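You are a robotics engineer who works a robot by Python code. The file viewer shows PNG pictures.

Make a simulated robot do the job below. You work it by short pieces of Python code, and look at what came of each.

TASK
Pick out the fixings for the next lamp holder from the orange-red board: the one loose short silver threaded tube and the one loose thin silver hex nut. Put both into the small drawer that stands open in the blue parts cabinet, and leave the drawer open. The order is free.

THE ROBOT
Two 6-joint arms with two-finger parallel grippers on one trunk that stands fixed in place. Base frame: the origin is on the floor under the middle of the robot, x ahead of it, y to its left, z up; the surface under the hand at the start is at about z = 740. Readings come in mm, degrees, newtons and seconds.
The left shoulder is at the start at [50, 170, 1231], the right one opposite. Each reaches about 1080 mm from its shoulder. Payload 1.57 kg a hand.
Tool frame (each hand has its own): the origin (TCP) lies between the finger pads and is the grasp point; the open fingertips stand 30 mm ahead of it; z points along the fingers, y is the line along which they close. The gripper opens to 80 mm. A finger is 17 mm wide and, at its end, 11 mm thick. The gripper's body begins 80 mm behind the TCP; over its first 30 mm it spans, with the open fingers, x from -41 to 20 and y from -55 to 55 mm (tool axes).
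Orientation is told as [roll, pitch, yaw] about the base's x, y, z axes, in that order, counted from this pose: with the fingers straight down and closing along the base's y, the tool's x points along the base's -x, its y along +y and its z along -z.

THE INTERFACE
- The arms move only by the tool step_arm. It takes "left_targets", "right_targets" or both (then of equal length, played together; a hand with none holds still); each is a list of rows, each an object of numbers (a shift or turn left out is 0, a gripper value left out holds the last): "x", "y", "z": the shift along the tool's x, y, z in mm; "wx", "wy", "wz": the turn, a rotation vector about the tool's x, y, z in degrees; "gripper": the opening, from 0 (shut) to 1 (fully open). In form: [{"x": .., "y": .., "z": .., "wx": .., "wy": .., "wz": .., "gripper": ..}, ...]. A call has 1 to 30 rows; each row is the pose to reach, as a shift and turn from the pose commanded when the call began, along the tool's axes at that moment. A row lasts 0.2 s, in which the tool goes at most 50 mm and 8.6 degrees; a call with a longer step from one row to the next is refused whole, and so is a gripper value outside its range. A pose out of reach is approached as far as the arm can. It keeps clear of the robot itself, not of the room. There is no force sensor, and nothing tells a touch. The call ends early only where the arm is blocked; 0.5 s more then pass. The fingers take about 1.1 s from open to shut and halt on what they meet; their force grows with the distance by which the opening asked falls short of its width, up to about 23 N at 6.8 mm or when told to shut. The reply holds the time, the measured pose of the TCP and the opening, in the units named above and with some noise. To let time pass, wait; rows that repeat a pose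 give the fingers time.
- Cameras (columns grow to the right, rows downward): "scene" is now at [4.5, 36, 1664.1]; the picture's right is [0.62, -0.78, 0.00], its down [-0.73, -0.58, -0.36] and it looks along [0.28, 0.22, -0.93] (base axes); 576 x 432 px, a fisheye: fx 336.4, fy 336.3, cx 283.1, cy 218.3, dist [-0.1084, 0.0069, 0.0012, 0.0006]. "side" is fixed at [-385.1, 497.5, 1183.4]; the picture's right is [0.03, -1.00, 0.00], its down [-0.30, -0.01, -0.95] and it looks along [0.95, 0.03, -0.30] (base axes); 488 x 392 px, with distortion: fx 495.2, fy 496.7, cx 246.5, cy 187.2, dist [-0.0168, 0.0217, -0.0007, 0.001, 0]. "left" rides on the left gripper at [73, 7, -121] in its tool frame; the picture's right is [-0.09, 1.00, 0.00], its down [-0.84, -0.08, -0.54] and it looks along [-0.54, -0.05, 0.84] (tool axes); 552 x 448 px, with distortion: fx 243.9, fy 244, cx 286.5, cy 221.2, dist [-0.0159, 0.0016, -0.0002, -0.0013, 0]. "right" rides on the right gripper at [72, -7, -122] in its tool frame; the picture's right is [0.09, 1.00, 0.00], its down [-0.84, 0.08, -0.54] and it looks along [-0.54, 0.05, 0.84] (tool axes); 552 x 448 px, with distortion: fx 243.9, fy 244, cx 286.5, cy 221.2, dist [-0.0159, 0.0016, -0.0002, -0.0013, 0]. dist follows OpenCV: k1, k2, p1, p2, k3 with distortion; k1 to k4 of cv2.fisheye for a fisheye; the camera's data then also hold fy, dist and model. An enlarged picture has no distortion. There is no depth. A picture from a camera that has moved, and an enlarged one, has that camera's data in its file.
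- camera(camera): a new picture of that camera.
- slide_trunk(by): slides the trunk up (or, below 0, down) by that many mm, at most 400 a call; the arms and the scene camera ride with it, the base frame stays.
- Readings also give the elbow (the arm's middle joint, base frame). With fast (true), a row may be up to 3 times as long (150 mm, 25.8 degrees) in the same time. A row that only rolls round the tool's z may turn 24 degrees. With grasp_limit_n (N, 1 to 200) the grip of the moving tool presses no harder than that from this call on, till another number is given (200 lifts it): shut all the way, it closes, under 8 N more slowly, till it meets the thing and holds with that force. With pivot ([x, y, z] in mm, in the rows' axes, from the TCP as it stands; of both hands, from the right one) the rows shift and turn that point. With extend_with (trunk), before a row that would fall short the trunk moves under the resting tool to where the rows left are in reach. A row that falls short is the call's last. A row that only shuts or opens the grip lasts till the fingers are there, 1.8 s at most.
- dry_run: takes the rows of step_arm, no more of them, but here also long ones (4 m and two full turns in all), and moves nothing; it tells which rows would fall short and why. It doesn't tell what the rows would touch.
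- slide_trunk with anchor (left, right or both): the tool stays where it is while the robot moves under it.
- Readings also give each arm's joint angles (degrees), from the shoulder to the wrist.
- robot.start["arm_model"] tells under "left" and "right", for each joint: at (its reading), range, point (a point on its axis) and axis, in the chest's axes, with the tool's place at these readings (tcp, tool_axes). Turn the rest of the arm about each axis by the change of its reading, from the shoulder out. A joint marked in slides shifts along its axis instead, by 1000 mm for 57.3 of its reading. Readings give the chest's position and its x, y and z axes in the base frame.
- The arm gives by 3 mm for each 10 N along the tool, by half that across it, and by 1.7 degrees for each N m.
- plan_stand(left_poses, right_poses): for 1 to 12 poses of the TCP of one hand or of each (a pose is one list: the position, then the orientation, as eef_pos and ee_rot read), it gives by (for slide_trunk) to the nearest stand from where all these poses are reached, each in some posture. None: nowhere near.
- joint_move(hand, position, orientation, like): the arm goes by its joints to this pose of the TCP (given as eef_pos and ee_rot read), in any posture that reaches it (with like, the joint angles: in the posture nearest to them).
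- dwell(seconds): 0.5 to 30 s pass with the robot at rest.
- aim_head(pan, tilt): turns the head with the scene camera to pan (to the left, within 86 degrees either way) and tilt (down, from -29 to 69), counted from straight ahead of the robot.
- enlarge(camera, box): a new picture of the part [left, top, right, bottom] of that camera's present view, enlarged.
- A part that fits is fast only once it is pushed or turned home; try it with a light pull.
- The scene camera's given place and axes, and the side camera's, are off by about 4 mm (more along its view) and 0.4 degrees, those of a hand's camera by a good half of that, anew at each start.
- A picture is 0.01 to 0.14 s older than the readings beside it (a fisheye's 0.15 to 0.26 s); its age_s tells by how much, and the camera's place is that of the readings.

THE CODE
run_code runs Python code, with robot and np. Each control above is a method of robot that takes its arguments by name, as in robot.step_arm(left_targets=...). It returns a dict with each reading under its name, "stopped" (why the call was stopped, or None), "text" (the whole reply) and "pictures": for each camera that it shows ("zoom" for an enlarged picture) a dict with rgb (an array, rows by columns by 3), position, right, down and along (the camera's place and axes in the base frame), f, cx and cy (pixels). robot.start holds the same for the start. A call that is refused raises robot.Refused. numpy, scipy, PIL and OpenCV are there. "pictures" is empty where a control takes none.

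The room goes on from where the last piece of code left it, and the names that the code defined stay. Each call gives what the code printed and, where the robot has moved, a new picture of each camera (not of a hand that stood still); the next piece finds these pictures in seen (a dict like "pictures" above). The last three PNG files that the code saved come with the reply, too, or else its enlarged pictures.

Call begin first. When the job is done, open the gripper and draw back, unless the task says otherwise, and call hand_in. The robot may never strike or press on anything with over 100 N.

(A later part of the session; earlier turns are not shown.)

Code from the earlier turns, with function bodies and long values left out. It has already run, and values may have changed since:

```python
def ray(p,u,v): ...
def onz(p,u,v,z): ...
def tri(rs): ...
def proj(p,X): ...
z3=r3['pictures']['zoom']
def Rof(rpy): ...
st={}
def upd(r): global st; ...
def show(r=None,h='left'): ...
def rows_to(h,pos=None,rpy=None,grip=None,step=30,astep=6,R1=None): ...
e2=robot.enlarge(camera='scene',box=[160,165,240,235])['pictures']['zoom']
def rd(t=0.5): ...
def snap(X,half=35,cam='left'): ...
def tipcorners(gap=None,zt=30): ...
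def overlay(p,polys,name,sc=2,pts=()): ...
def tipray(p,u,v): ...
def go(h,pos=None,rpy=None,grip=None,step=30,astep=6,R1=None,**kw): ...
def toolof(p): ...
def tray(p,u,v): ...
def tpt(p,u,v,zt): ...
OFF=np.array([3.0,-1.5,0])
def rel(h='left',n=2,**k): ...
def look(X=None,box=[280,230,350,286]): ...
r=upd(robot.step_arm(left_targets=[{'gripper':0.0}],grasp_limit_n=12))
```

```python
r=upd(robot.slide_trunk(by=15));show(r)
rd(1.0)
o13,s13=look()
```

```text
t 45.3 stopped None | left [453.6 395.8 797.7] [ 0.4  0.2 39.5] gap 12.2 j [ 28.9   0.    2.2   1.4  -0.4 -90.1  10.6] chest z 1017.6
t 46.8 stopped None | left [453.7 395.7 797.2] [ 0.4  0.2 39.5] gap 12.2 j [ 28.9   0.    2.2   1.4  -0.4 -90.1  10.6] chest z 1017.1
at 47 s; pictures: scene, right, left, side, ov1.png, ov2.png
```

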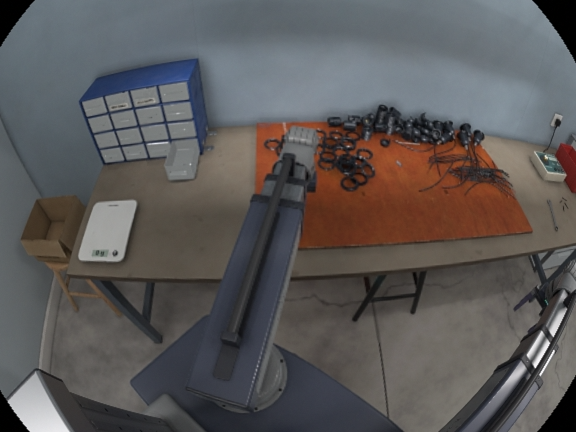

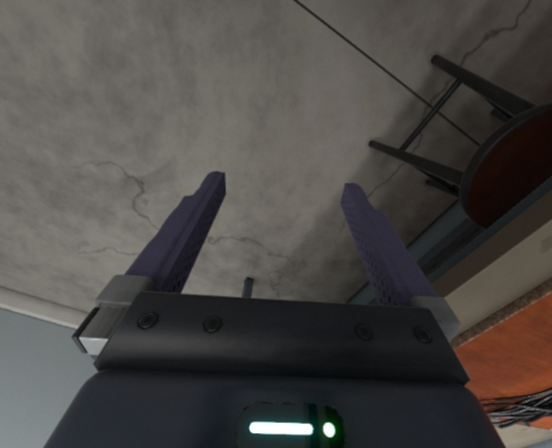

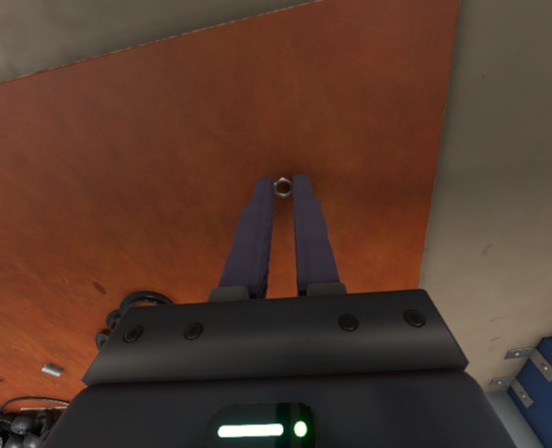

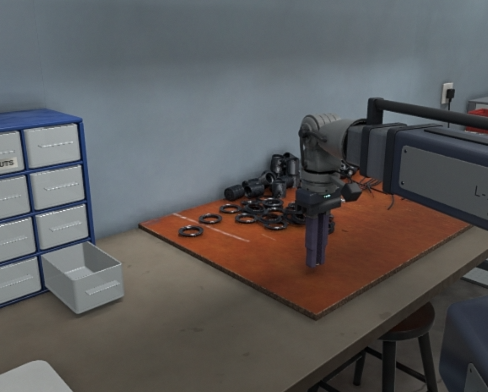

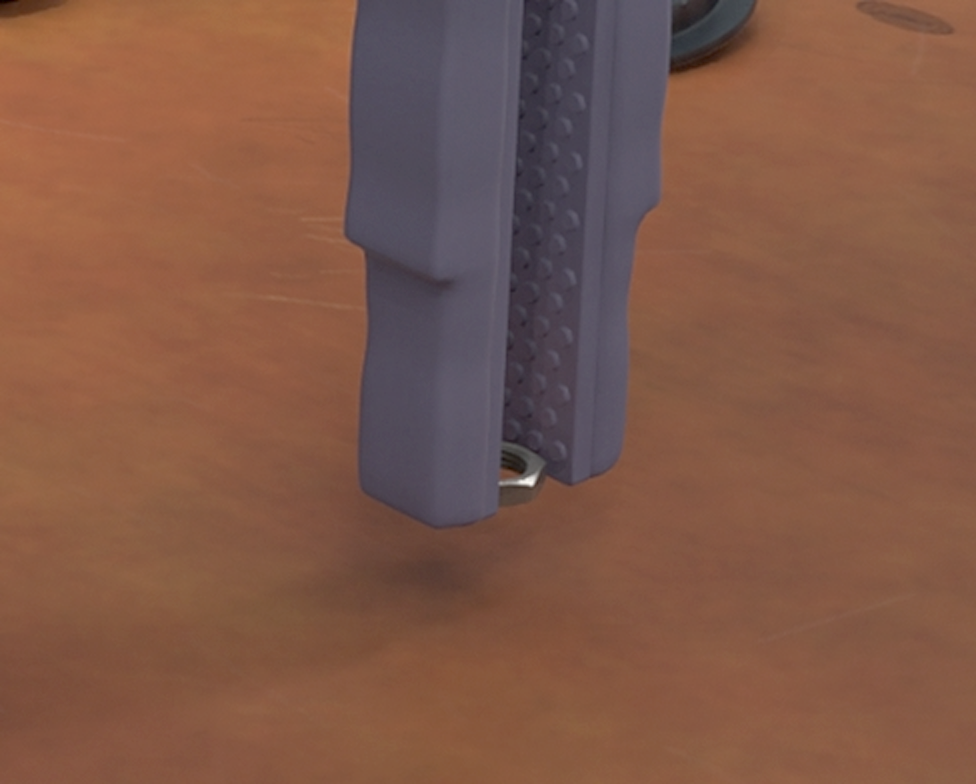

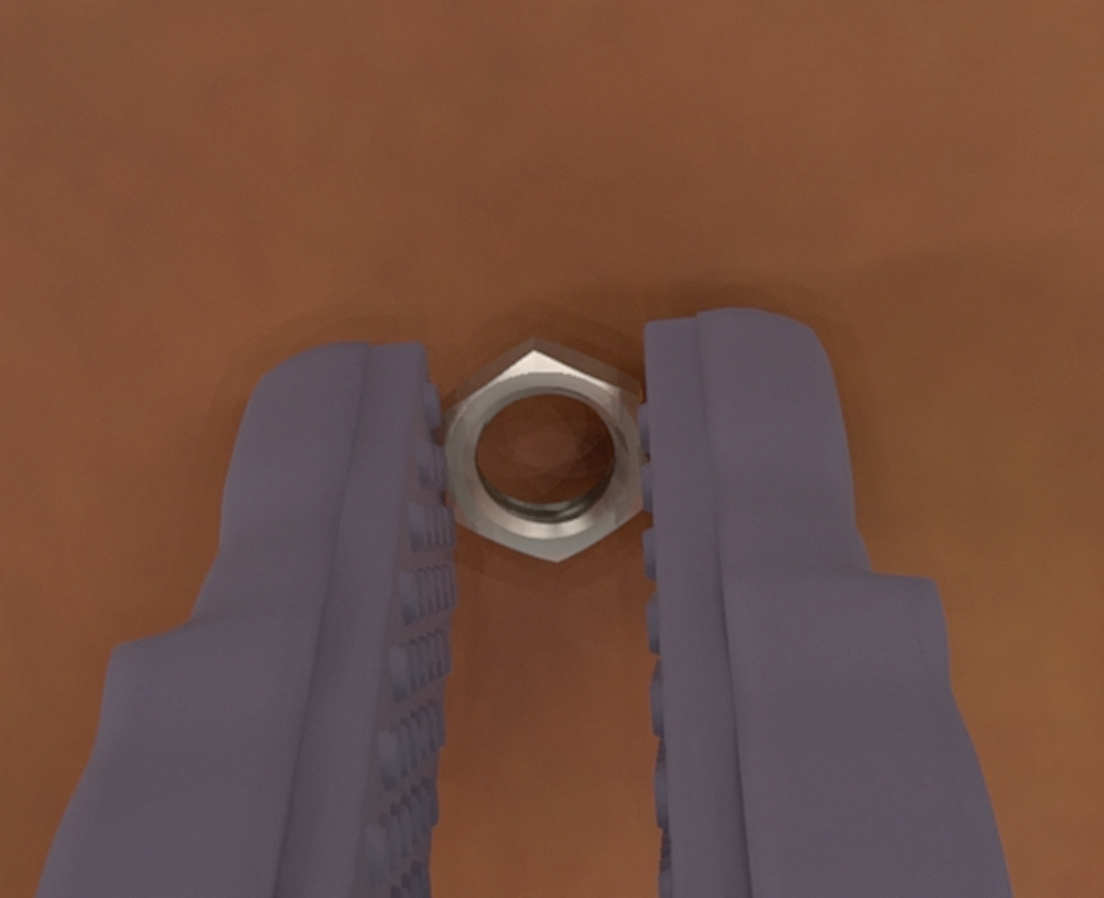

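```python
r=upd(robot.slide_trunk(by=75));show(r)
def goto(pos,rpy,step=14,tries=8,h='left'):
    for i in range(tries):
        p0=np.array(st[h+'_eef_pos']);d=np.array(pos,float)-p0
        L=np.linalg.norm(d)
        tgt=np.array(pos,float) if L<=29*step else p0+d/L*29*step
        r=go(h,tgt,rpy,step=step)
        if r['stopped']: break
        if not r['short'] and L<=29*step: break
    return r
z=st['left_eef_pos'][2]
r=goto([335,745,z],[0,0,45])
rd()
D1=robot.enlarge(camera='left',box=[190,110,380,290])['pictures']['zoom']
D2=robot.enlarge(camera='side',box=[0,60,260,330])['pictures']['zoom']
```

```text
t 48.2 stopped None | left [454.  395.  872.1] [ 0.4  0.2 39.5] gap 12.2 j [ 28.9   0.    2.2   1.4  -0.4 -90.1  10.6] chest z 1092.1
t 54.2 stopped None | left [338.  746.8 872.1] [ 0.  -0.4 44.8] gap 12.2 j [ 63.6   0.    7.2   6.6   0.1 -89.6 -18.8] chest z 1092.2
at 55 s; pictures: scene, right, left, side, 103_zoom.png, 104_zoom.png
```

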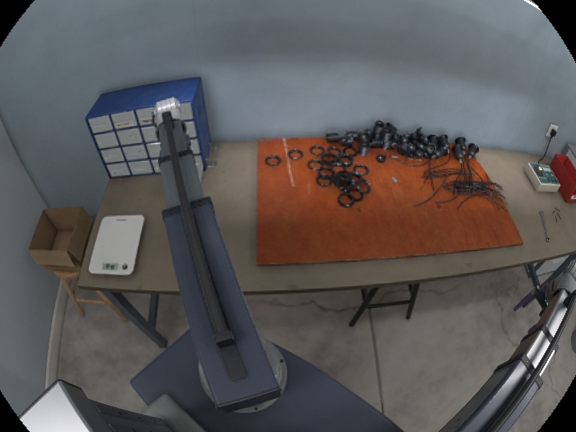

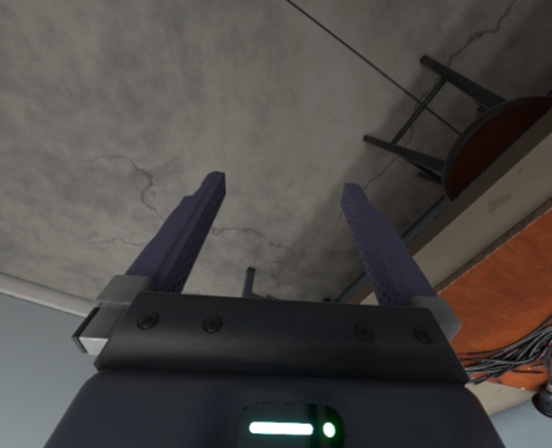

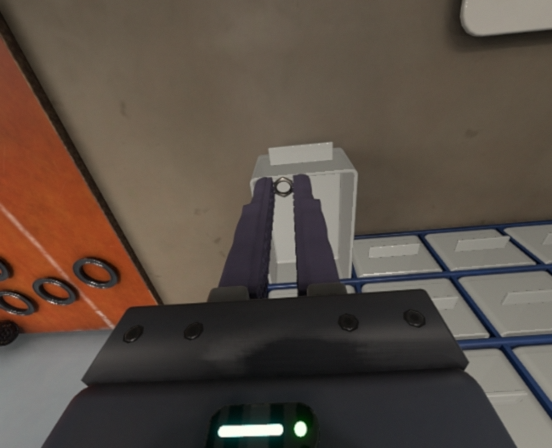

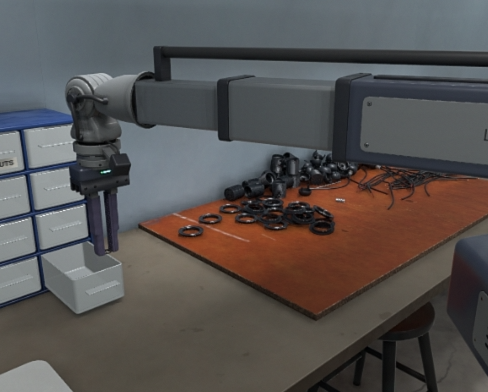

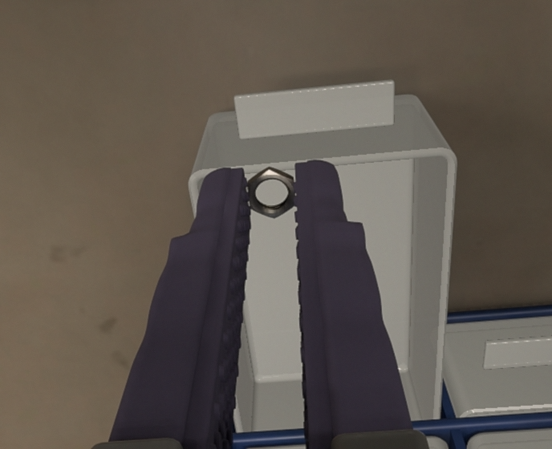

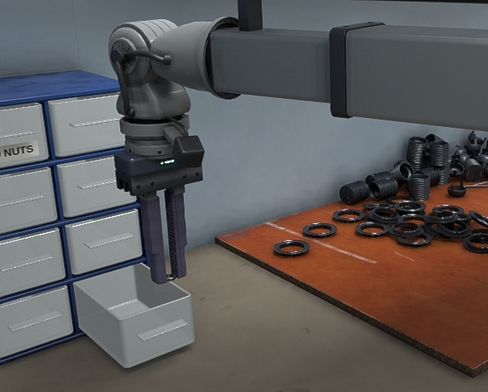

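```python
def cray(p,u,v):
    o,d=ray(p,u,v);tp,R=toolof(p);return o-R@OFF,d
FR=tri([cray(D1,187,174),ray(z3,370,164)]);FL=tri([cray(D1,457,147),ray(z3,200,223)])
print(FR,FL)
print('BL',tri([cray(D1,443,418),ray(z3,95,137)]))
print('bottoms',tri([cray(D1,211,114),ray(z3,379,272)]),tri([cray(D1,417,95),ray(z3,216,336)]))
print('inner back right floor',tri([cray(D1,255,380),ray(z3,243,174)]), tri([cray(D1,255,380),ray(e2,338,229)]))
print('inner back left floor',tri([cray(D1,409,371),ray(e2,222,232)]))
for z in (806,810): print([ (lambda o,d:o+d*(z-o[2])/d[2])(*cray(D1,*q)) for q in ((187,174),(457,147),(443,418))])
```

```text
(array([358.5, 728.8, 813. ]), [1.7, 1.7]) (array([298.5, 790.4, 810.7]), [2.6, 2.6])
BL (array([382.8, 876.2, 811.8]), [2.6, 2.6])
bottoms (array([357.5, 729.5, 753.6]), [0.8, 0.8]) (array([300.1, 790.1, 750.8]), [2.3, 2.3])
inner back right floor (array([457.4, 831.8, 755.6]), [2.1, 2.1]) (array([430.7, 810.5, 799.2]), [5.8, 5.8])
inner back left floor (array([389.5, 865.5, 790. ]), [5.8, 5.8])
[array([362. , 728.2, 806. ]), array([299.3, 789.8, 806. ]), array([385.2, 878.1, 806. ])]
[array([360.3, 727.6, 810. ]), array([298.9, 787.9, 810. ]), array([382.9, 874.3, 810. ])]
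at 55 s; pictures: none, as the robot has not moved
```

```python
DF=np.array([330,759.5]);DA=np.array([np.cos(np.radians(45.5)),np.sin(np.radians(45.5))])
t=DF+42*DA
r=goto([t[0],t[1],st['left_eef_pos'][2]],[0,0,45.5],step=8)
r=upd(robot.slide_trunk(by=-45));show(r)
rd();show()
D3=robot.enlarge(camera='left',box=[170,90,400,300])['pictures']['zoom']
D4=robot.enlarge(camera='side',box=[0,80,200,330])['pictures']['zoom']
D5=robot.enlarge(camera='scene',box=[120,70,240,200])['pictures']['zoom']
```

```text
t 56.4 stopped None | left [356.7 788.6 871.1] [ 0.   0.2 45.9] gap 12.2 j [ 63.6   0.    8.6   8.   -0.1 -90.2 -17.7] chest z 1092.3
t 57.5 stopped None | left [357.5 787.7 826.9] [ 0.   0.2 45.9] gap 12.2 j [ 63.6   0.    8.7   8.   -0.1 -90.2 -17.8] chest z 1048.6
t 58.0 stopped None | left [357.6 787.6 826.8] [ 0.   0.2 45.9] gap 12.2 j [ 63.5   0.    8.6   8.   -0.1 -90.2 -17.8] chest z 1048.6
at 58 s; pictures: scene, right, left, side, 109_zoom.png, 110_zoom.png, 111_zoom.png
```

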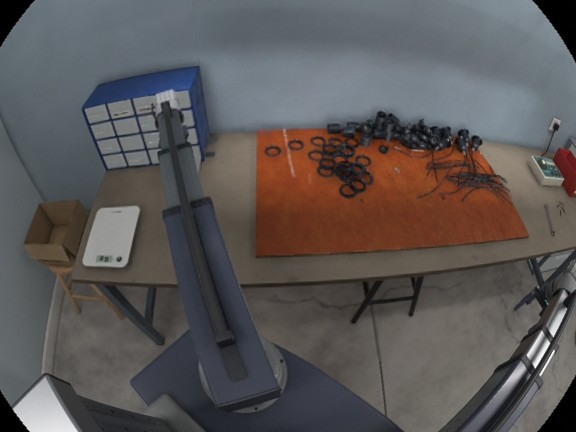

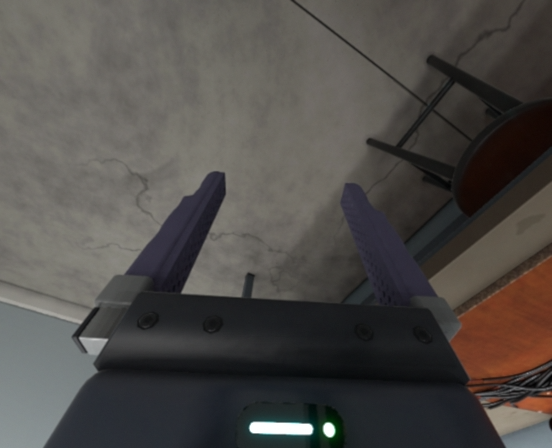

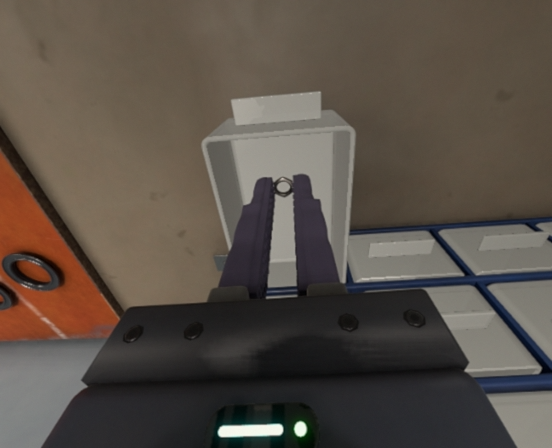

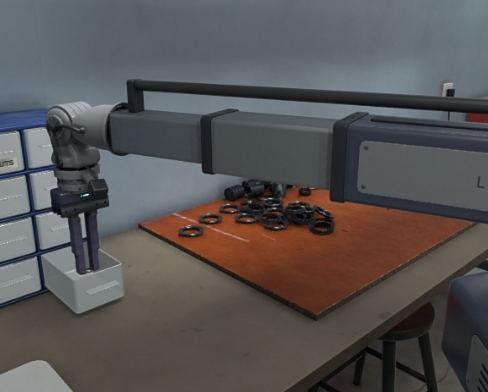

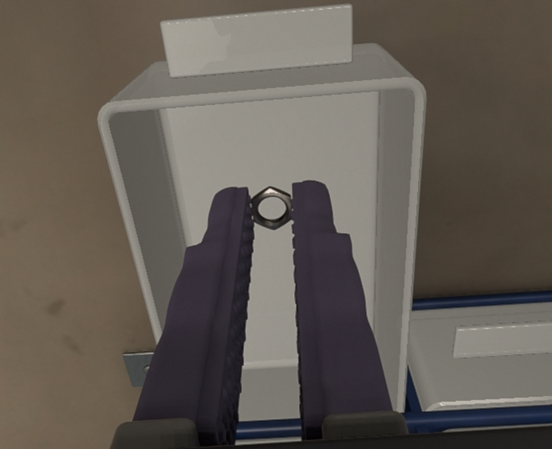

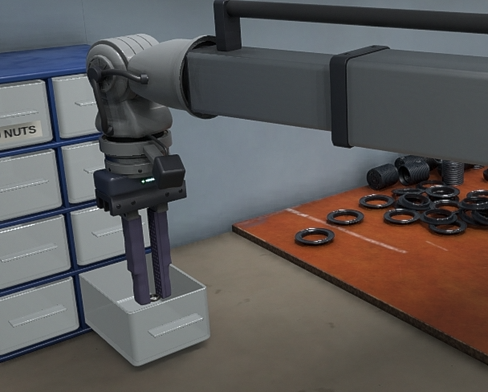

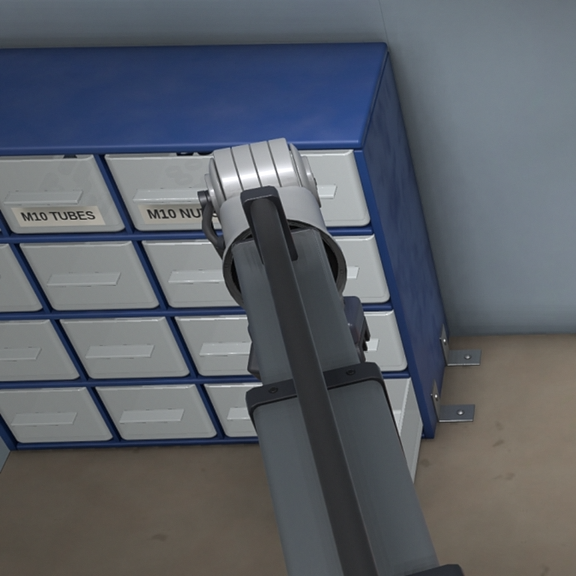

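```python
r=upd(robot.slide_trunk(by=-37));show(r)
rd();show()
D6=robot.enlarge(camera='left',box=[224,130,344,240])['pictures']['zoom']
D7=robot.enlarge(camera='side',box=[0,100,200,330])['pictures']['zoom']
```

```text
t 59.1 stopped None | left [357.8 787.5 789.4] [ 0.   0.2 45.9] gap 12.2 j [ 63.5   0.    8.6   8.   -0.1 -90.2 -17.7] chest z 1009.4
t 59.6 stopped None | left [357.8 787.5 789.5] [ 0.   0.2 45.9] gap 12.2 j [ 63.5   0.    8.6   8.   -0.1 -90.2 -17.7] chest z 1009.4
at 60 s; pictures: scene, right, left, side, 115_zoom.png, 116_zoom.png
```

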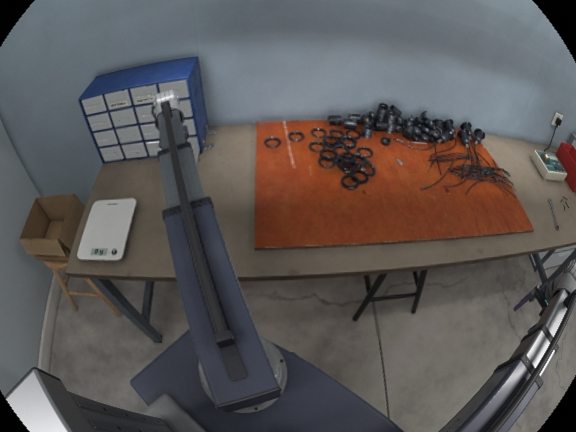

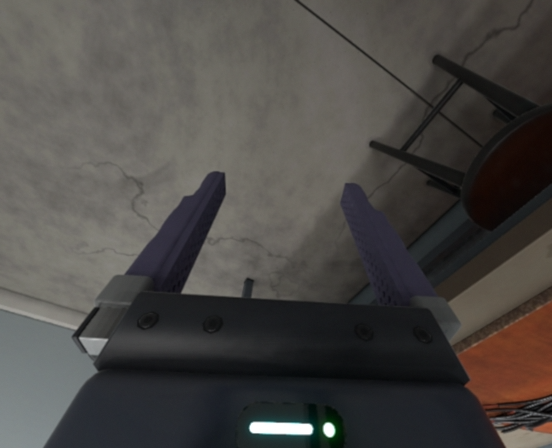

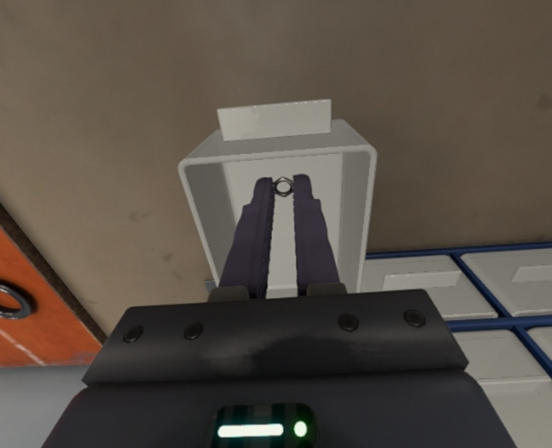

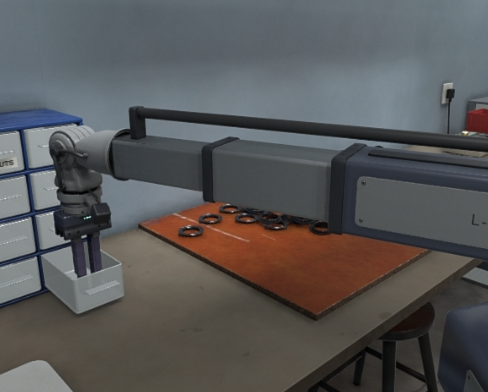

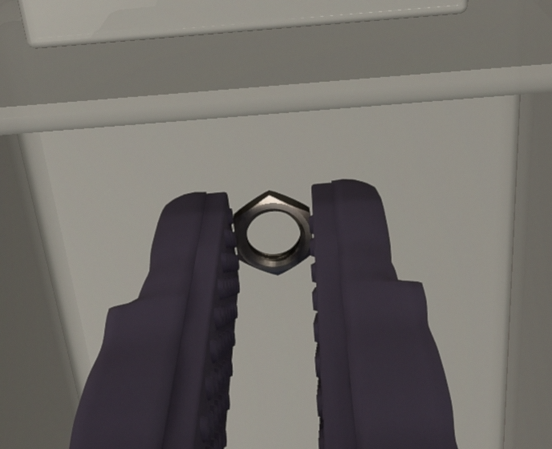

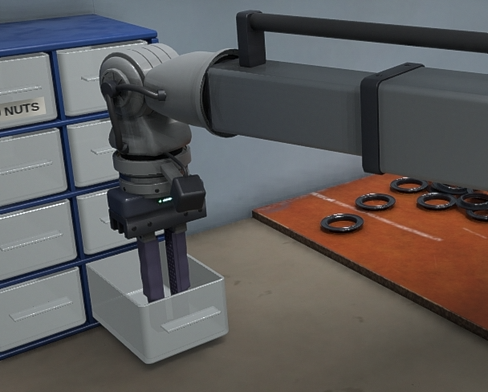

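```python
r=upd(robot.slide_trunk(by=-2));show(r)
r=upd(robot.step_arm(left_targets=[{'gripper':0.28}]));show(r)
rd(1.0)
D8=robot.enlarge(camera='left',box=[224,130,344,240])['pictures']['zoom']
r=upd(robot.slide_trunk(by=85));show(r)
rd()
D9=robot.enlarge(camera='left',box=[200,90,370,250])['pictures']['zoom']
```

```text
t 60.2 stopped None | left [357.2 789.1 788.1] [ 0.   0.2 45.9] gap 12.2 j [ 63.6   0.    8.6   8.   -0.1 -90.2 -17.8] chest z 1008.2
t 61.0 stopped None | left [356.2 788.3 787. ] [ 0.   0.3 45.9] gap 22.3 j [ 63.6   0.    8.6   8.    0.  -90.2 -17.8] chest z 1008.2
t 63.6 stopped None | left [357.7 788.3 872.7] [ 0.   0.3 45.9] gap 22.3 j [ 63.6   0.    8.6   8.   -0.1 -90.2 -17.8] chest z 1094.2
at 64 s; pictures: scene, right, left, side, 121_zoom.png, 124_zoom.png
```

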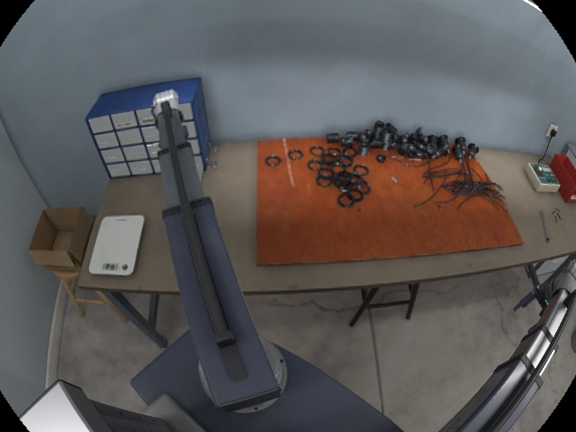

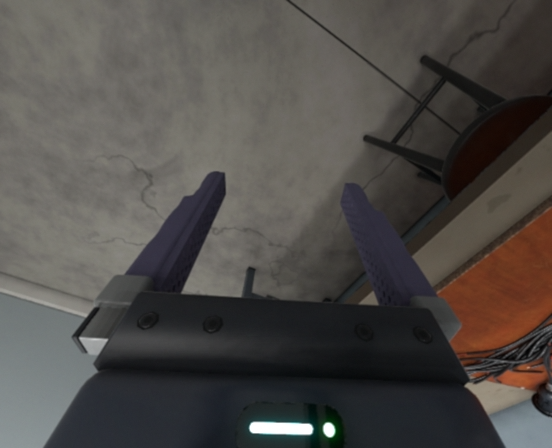

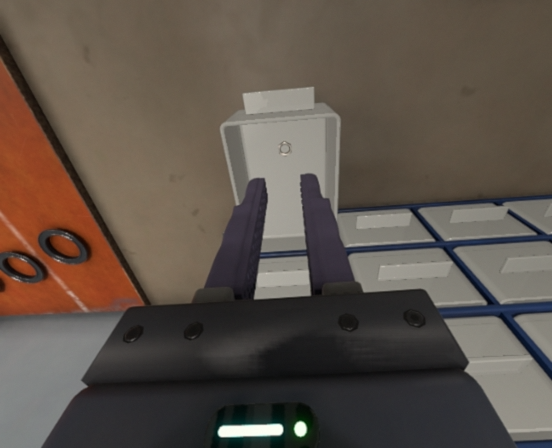

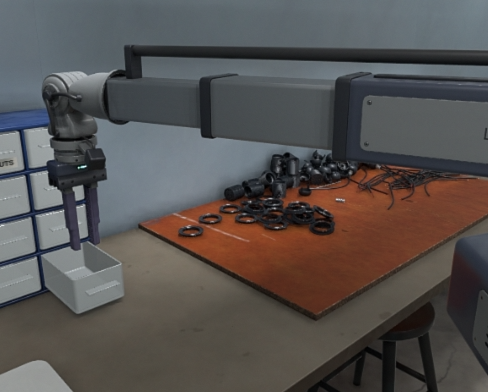

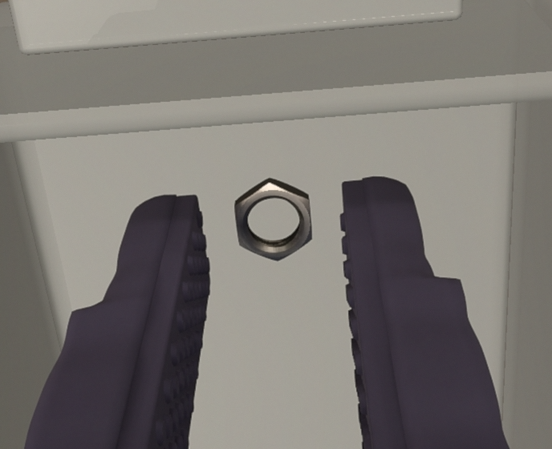

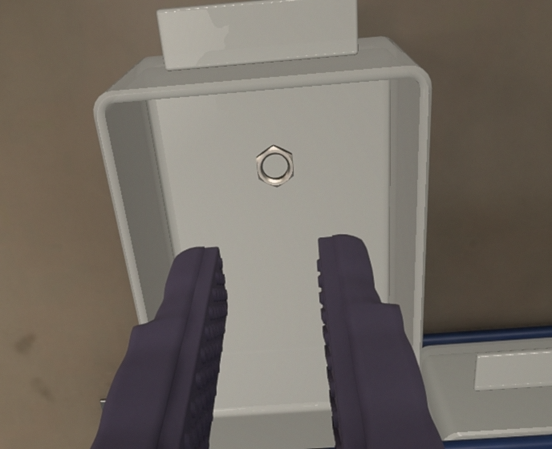

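```python
z=st['left_eef_pos'][2]
r=goto([380,745,z],[0,0,45.5],step=8)
r=goto([620,520,z],[0,0,55],step=20)
r=goto([855,289,z],[0,0,76],step=16)
r=upd(robot.step_arm(left_targets=[{'gripper':0.38}]));show(r)
TUBE=np.array([855,289,757.])
t1=snap(TUBE,half=42);show()
ts1=robot.enlarge(camera='side',box=[305,165,375,221])['pictures']['zoom']
```

```text
t 65.9 stopped None | left [378.  743.5 873.4] [ 0.  -0.2 45.2] gap 22.3 j [ 60.2   0.    7.8   7.1   0.  -89.8 -15. ] chest z 1094.2
t 69.7 stopped None | left [622.5 522.7 872.2] [ 0.2  0.3 55. ] gap 22.3 j [ 31.5   0.    8.1   7.5  -0.1 -90.3  23.4] chest z 1094.2
t 73.6 stopped None | left [804.2 338.8 873. ] [ 0.  -0.2 71.5] gap 22.3 j [ 12.6   0.   10.9  10.4  -0.1 -89.8  58.9] chest z 1092.8
    21 rows; ["left hand out of reach, approached as far as the arm can: row 17 (row 17: the arm can't take that pose from this posture; short by 8.0 mm and 1.0 degrees)"]
t 74.9 stopped None | left [855.2 287.4 873.2] [-0.2  0.1 75.8] gap 22.3 j [  8.3   0.   12.1  11.5   0.1 -89.8  67.5] chest z 1092.8
t 75.5 stopped None | left [855.  287.9 873.3] [-0.2  0.1 75.8] gap 30.5 j [  8.3   0.   12.1  11.5   0.1 -89.9  67.4] chest z 1092.8
t 76.0 stopped None | left [854.6 288.1 873.5] [-0.2  0.1 75.8] gap 30.5 j [  8.3   0.   12.1  11.5   0.1 -89.9  67.4] chest z 1092.8
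at 76 s; pictures: scene, left, side, 133_zoom.png, 134_zoom.png
```

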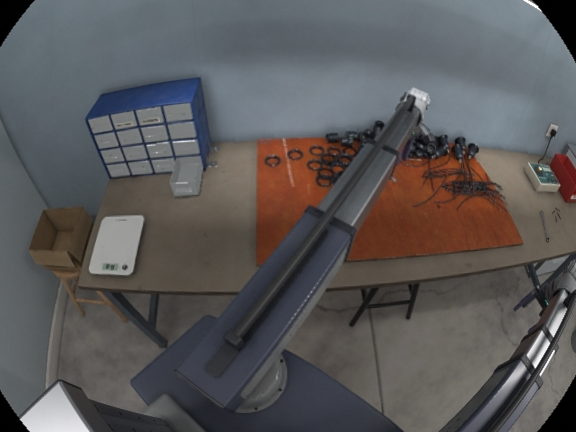

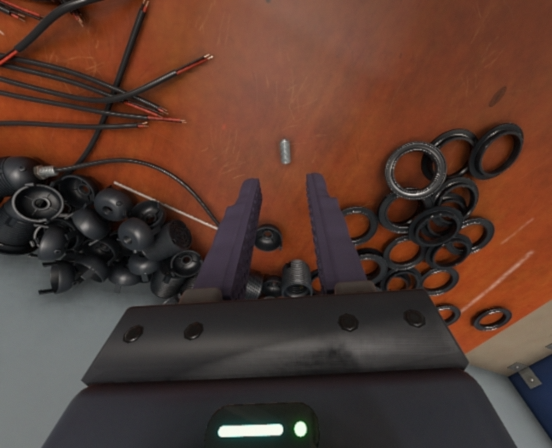

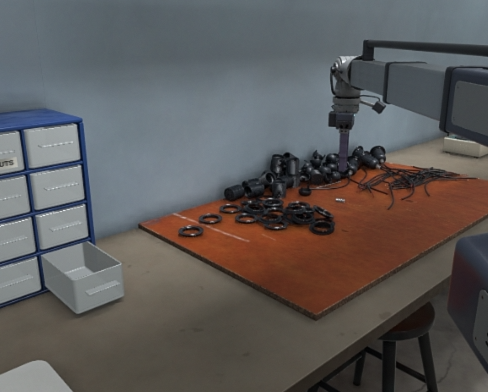

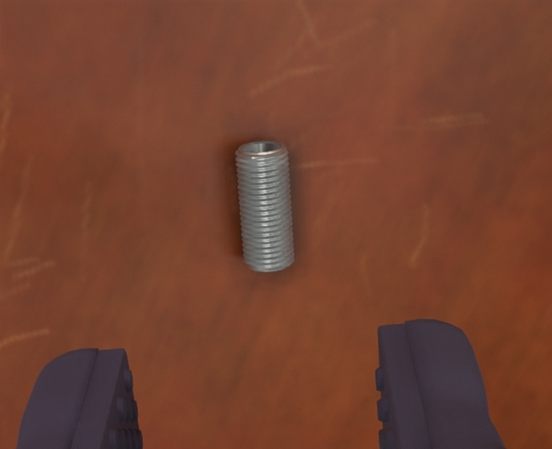

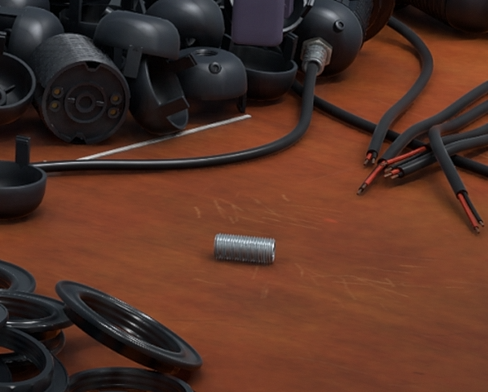

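```python
zt=st['left_eef_pos'][2]-757
A=tpt(t1['zoom'],261.5,149,zt)-OFF;B=tpt(t1['zoom'],268.5,263,zt)-OFF;print(A,B,(A+B)/2,np.degrees(np.arctan2((A-B)[1],(A-B)[0])))
r=upd(robot.slide_trunk(by=-66));show(r)
t2,ts2=look(box=[305,165,375,221])
```

```text
[  8.8   0.7 116.5] [-12.3  -0.1 116.5] [ -1.8   0.3 116.5] 2.0191980283209983
t 77.4 stopped None | left [854.7 287.5 807.2] [-0.2  0.1 75.8] gap 30.5 j [  8.3   0.   12.1  11.5   0.1 -89.8  67.5] chest z 1027.7
t 77.9 stopped None | left [854.7 287.4 807.1] [-0.2  0.1 75.8] gap 30.5 j [  8.3   0.   12.1  11.5   0.1 -89.9  67.5] chest z 1027.6
at 78 s; pictures: scene, right, left, side, ov1.png, ov2.png
```

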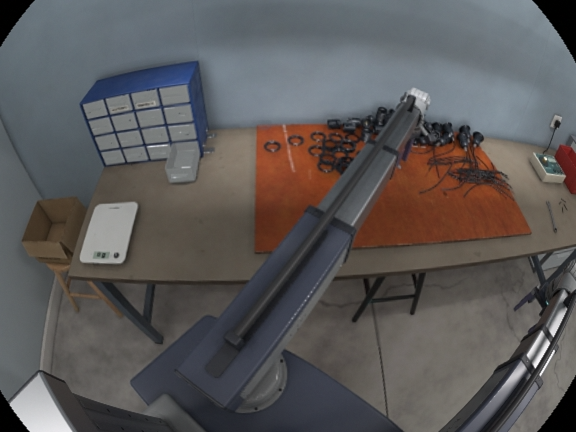

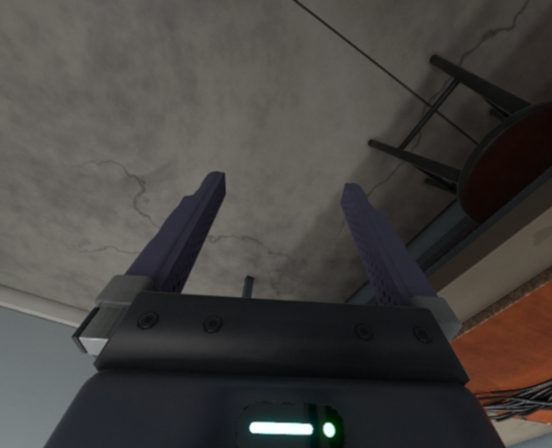

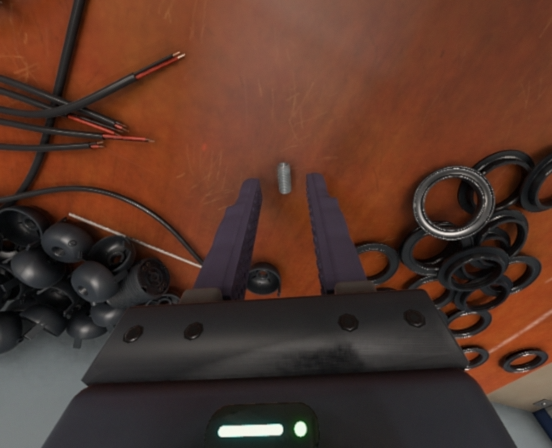

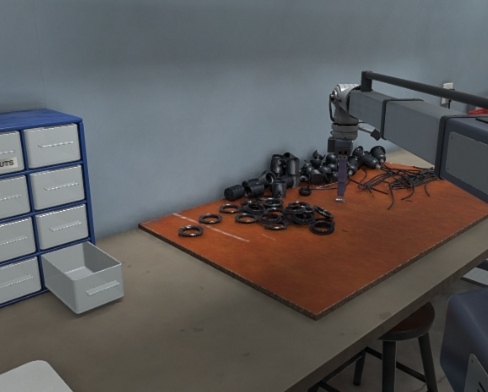

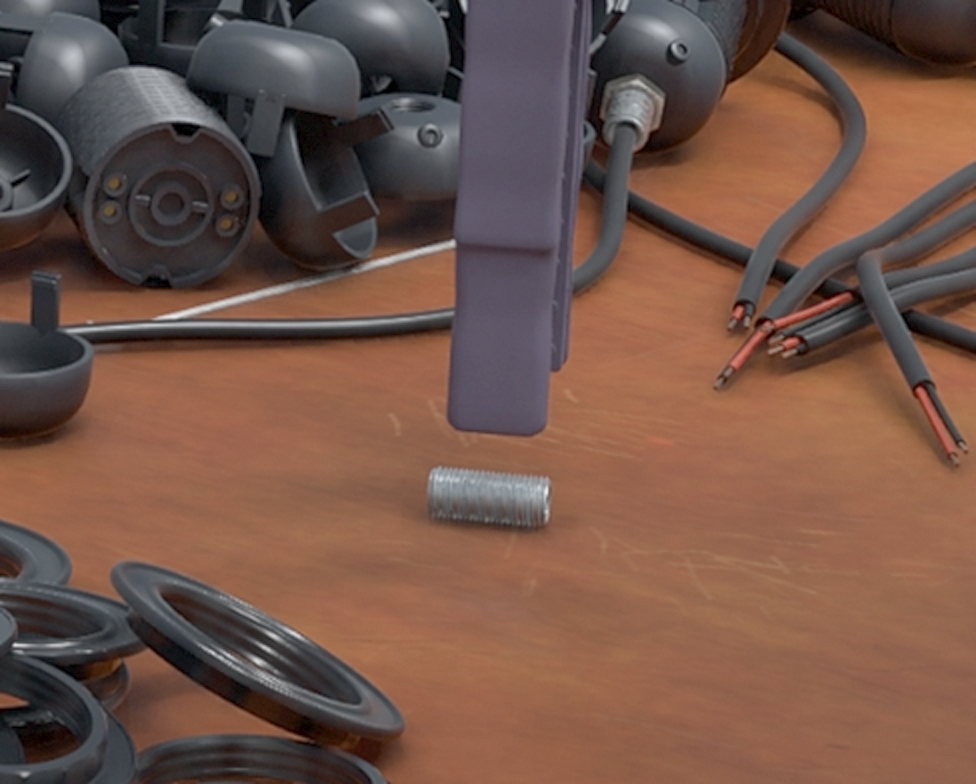

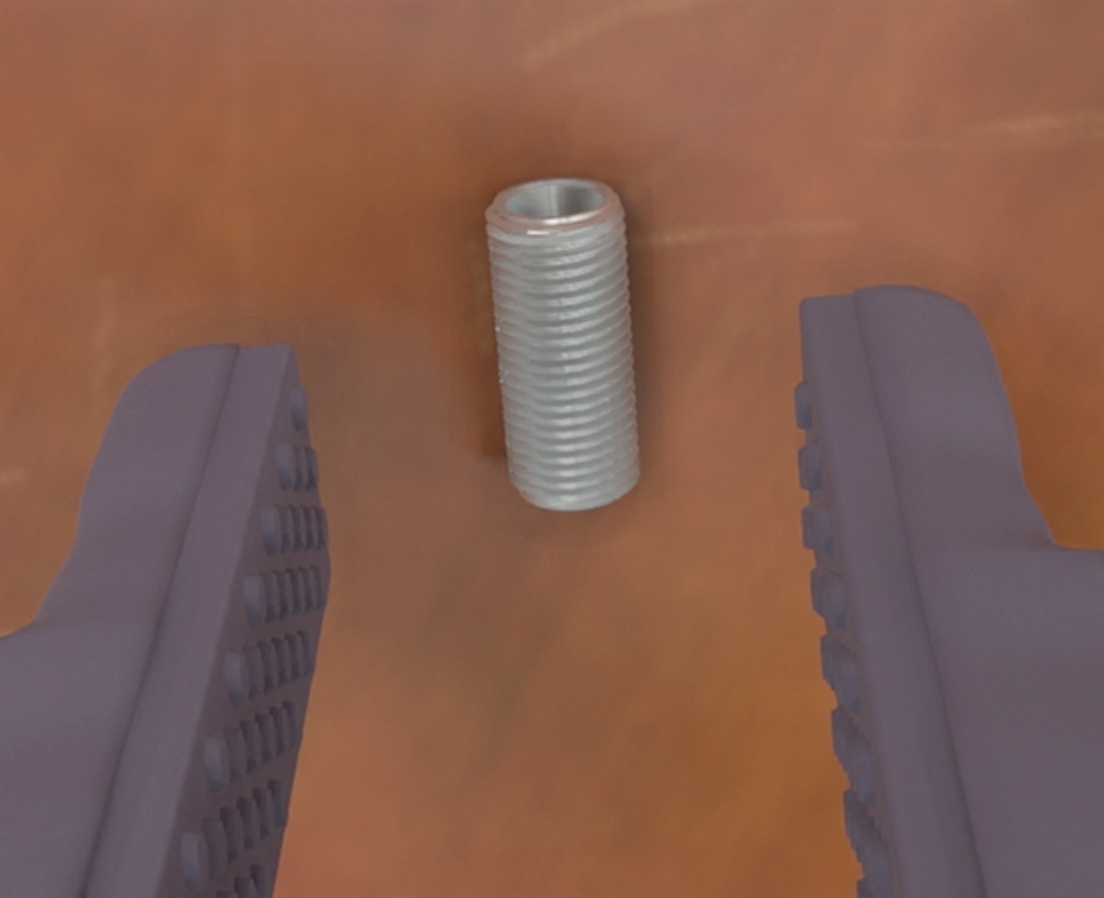

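```python
rel(x=-2.5,wz=1.0)
r=upd(robot.slide_trunk(by=-22.5));show(r)
t3,ts3=look(box=[305,165,375,221])
```

```text
t 78.7 stopped None | left [854.3 289.4 807.8] [-0.2  0.2 75. ] gap 30.5 j [  8.6   0.   12.1  11.5   0.3 -89.8  66.4] chest z 1027.6
t 79.7 stopped None | left [855.  290.8 783.3] [-0.2  0.2 75. ] gap 30.5 j [  8.5   0.   12.1  11.5   0.3 -89.8  66.5] chest z 1004.6
t 80.2 stopped None | left [855.  290.6 783.3] [-0.2  0.2 75. ] gap 30.5 j [  8.5   0.   12.1  11.5   0.3 -89.8  66.5] chest z 1004.6
at 80 s; pictures: scene, right, left, side, ov1.png, ov2.png
```

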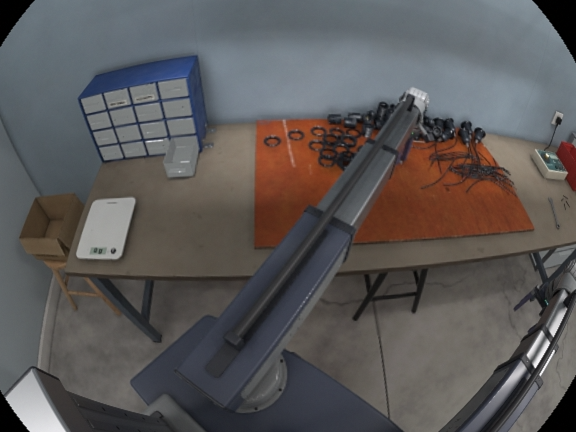

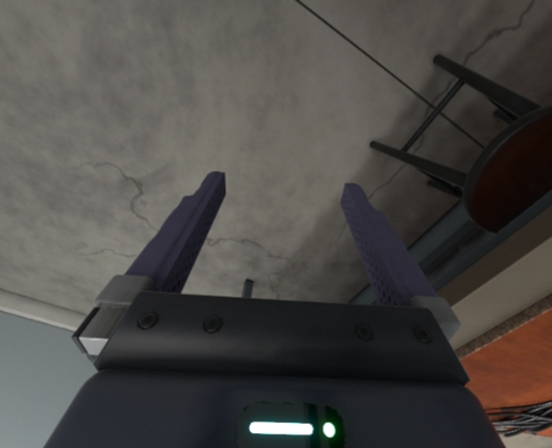

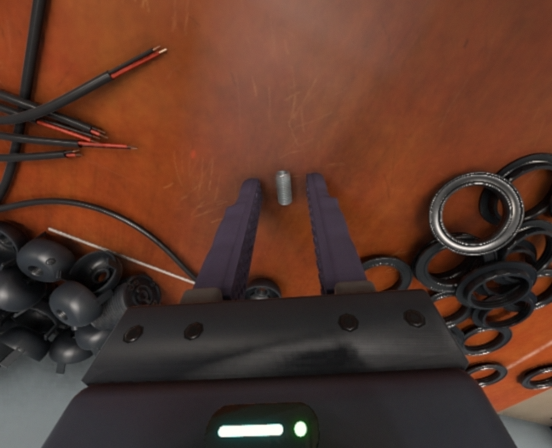

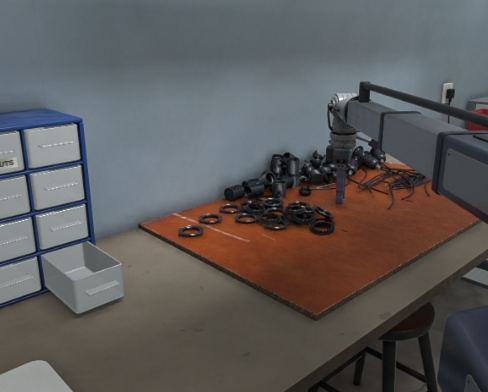

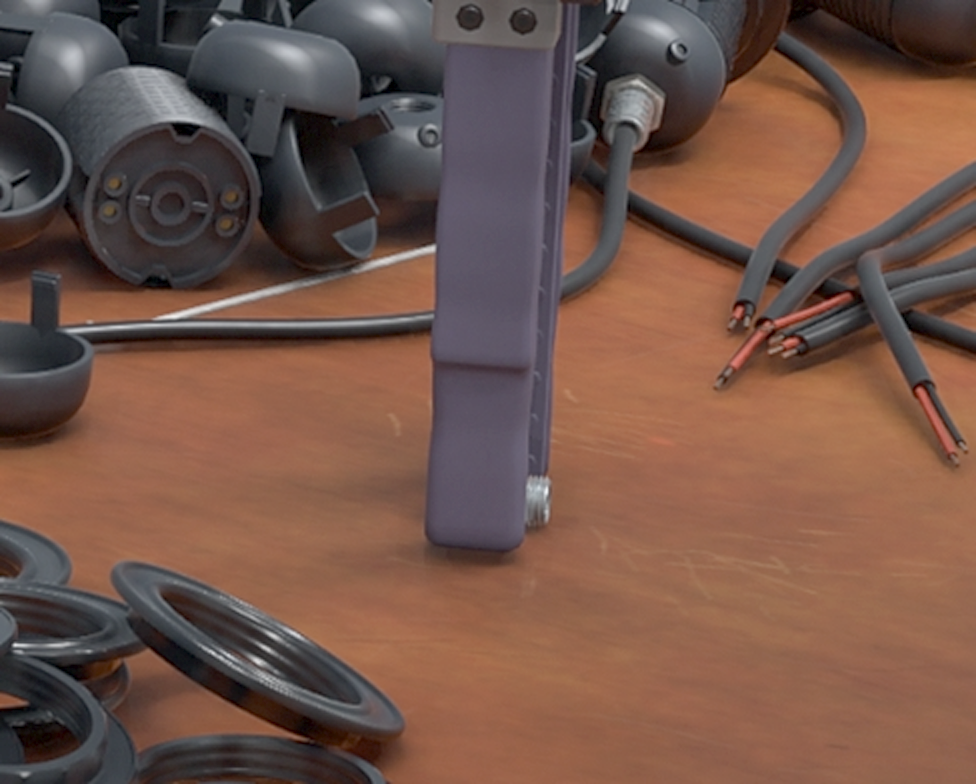

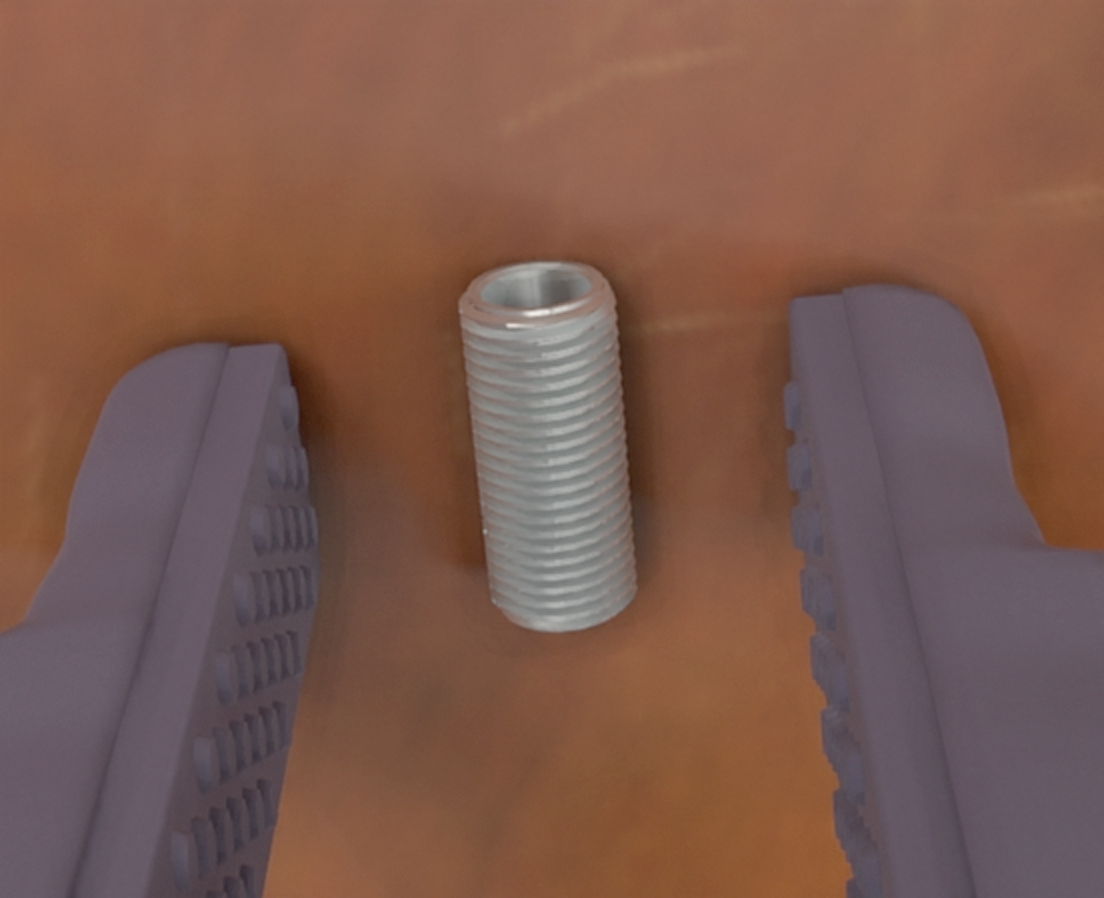

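```python
r=upd(robot.step_arm(left_targets=[{'gripper':0.0}],grasp_limit_n=12));show(r)
rd(1.0);show()
r=upd(robot.slide_trunk(by=20));show(r)
t4,ts4=look(box=[305,165,375,221])
```

```text
t 82.0 stopped None | left [855.3 291.3 783.3] [-0.2  0.1 75. ] gap 8.4 j [  8.6   0.   12.1  11.6   0.3 -90.   66.4] chest z 1004.6
t 83.0 stopped None | left [855.5 291.2 783.3] [-0.2  0.1 75. ] gap 8.3 j [  8.6   0.   12.1  11.6   0.2 -90.   66.5] chest z 1004.6
t 83.9 stopped None | left [855.5 290.7 805.6] [-0.2  0.1 75. ] gap 8.3 j [  8.6   0.   12.1  11.6   0.2 -90.   66.5] chest z 1024.5
t 84.4 stopped None | left [855.5 290.7 805.6] [-0.2  0.1 75. ] gap 8.3 j [  8.6   0.   12.1  11.6   0.2 -90.   66.5] chest z 1024.5
at 84 s; pictures: scene, right, left, side, ov1.png, ov2.png
```

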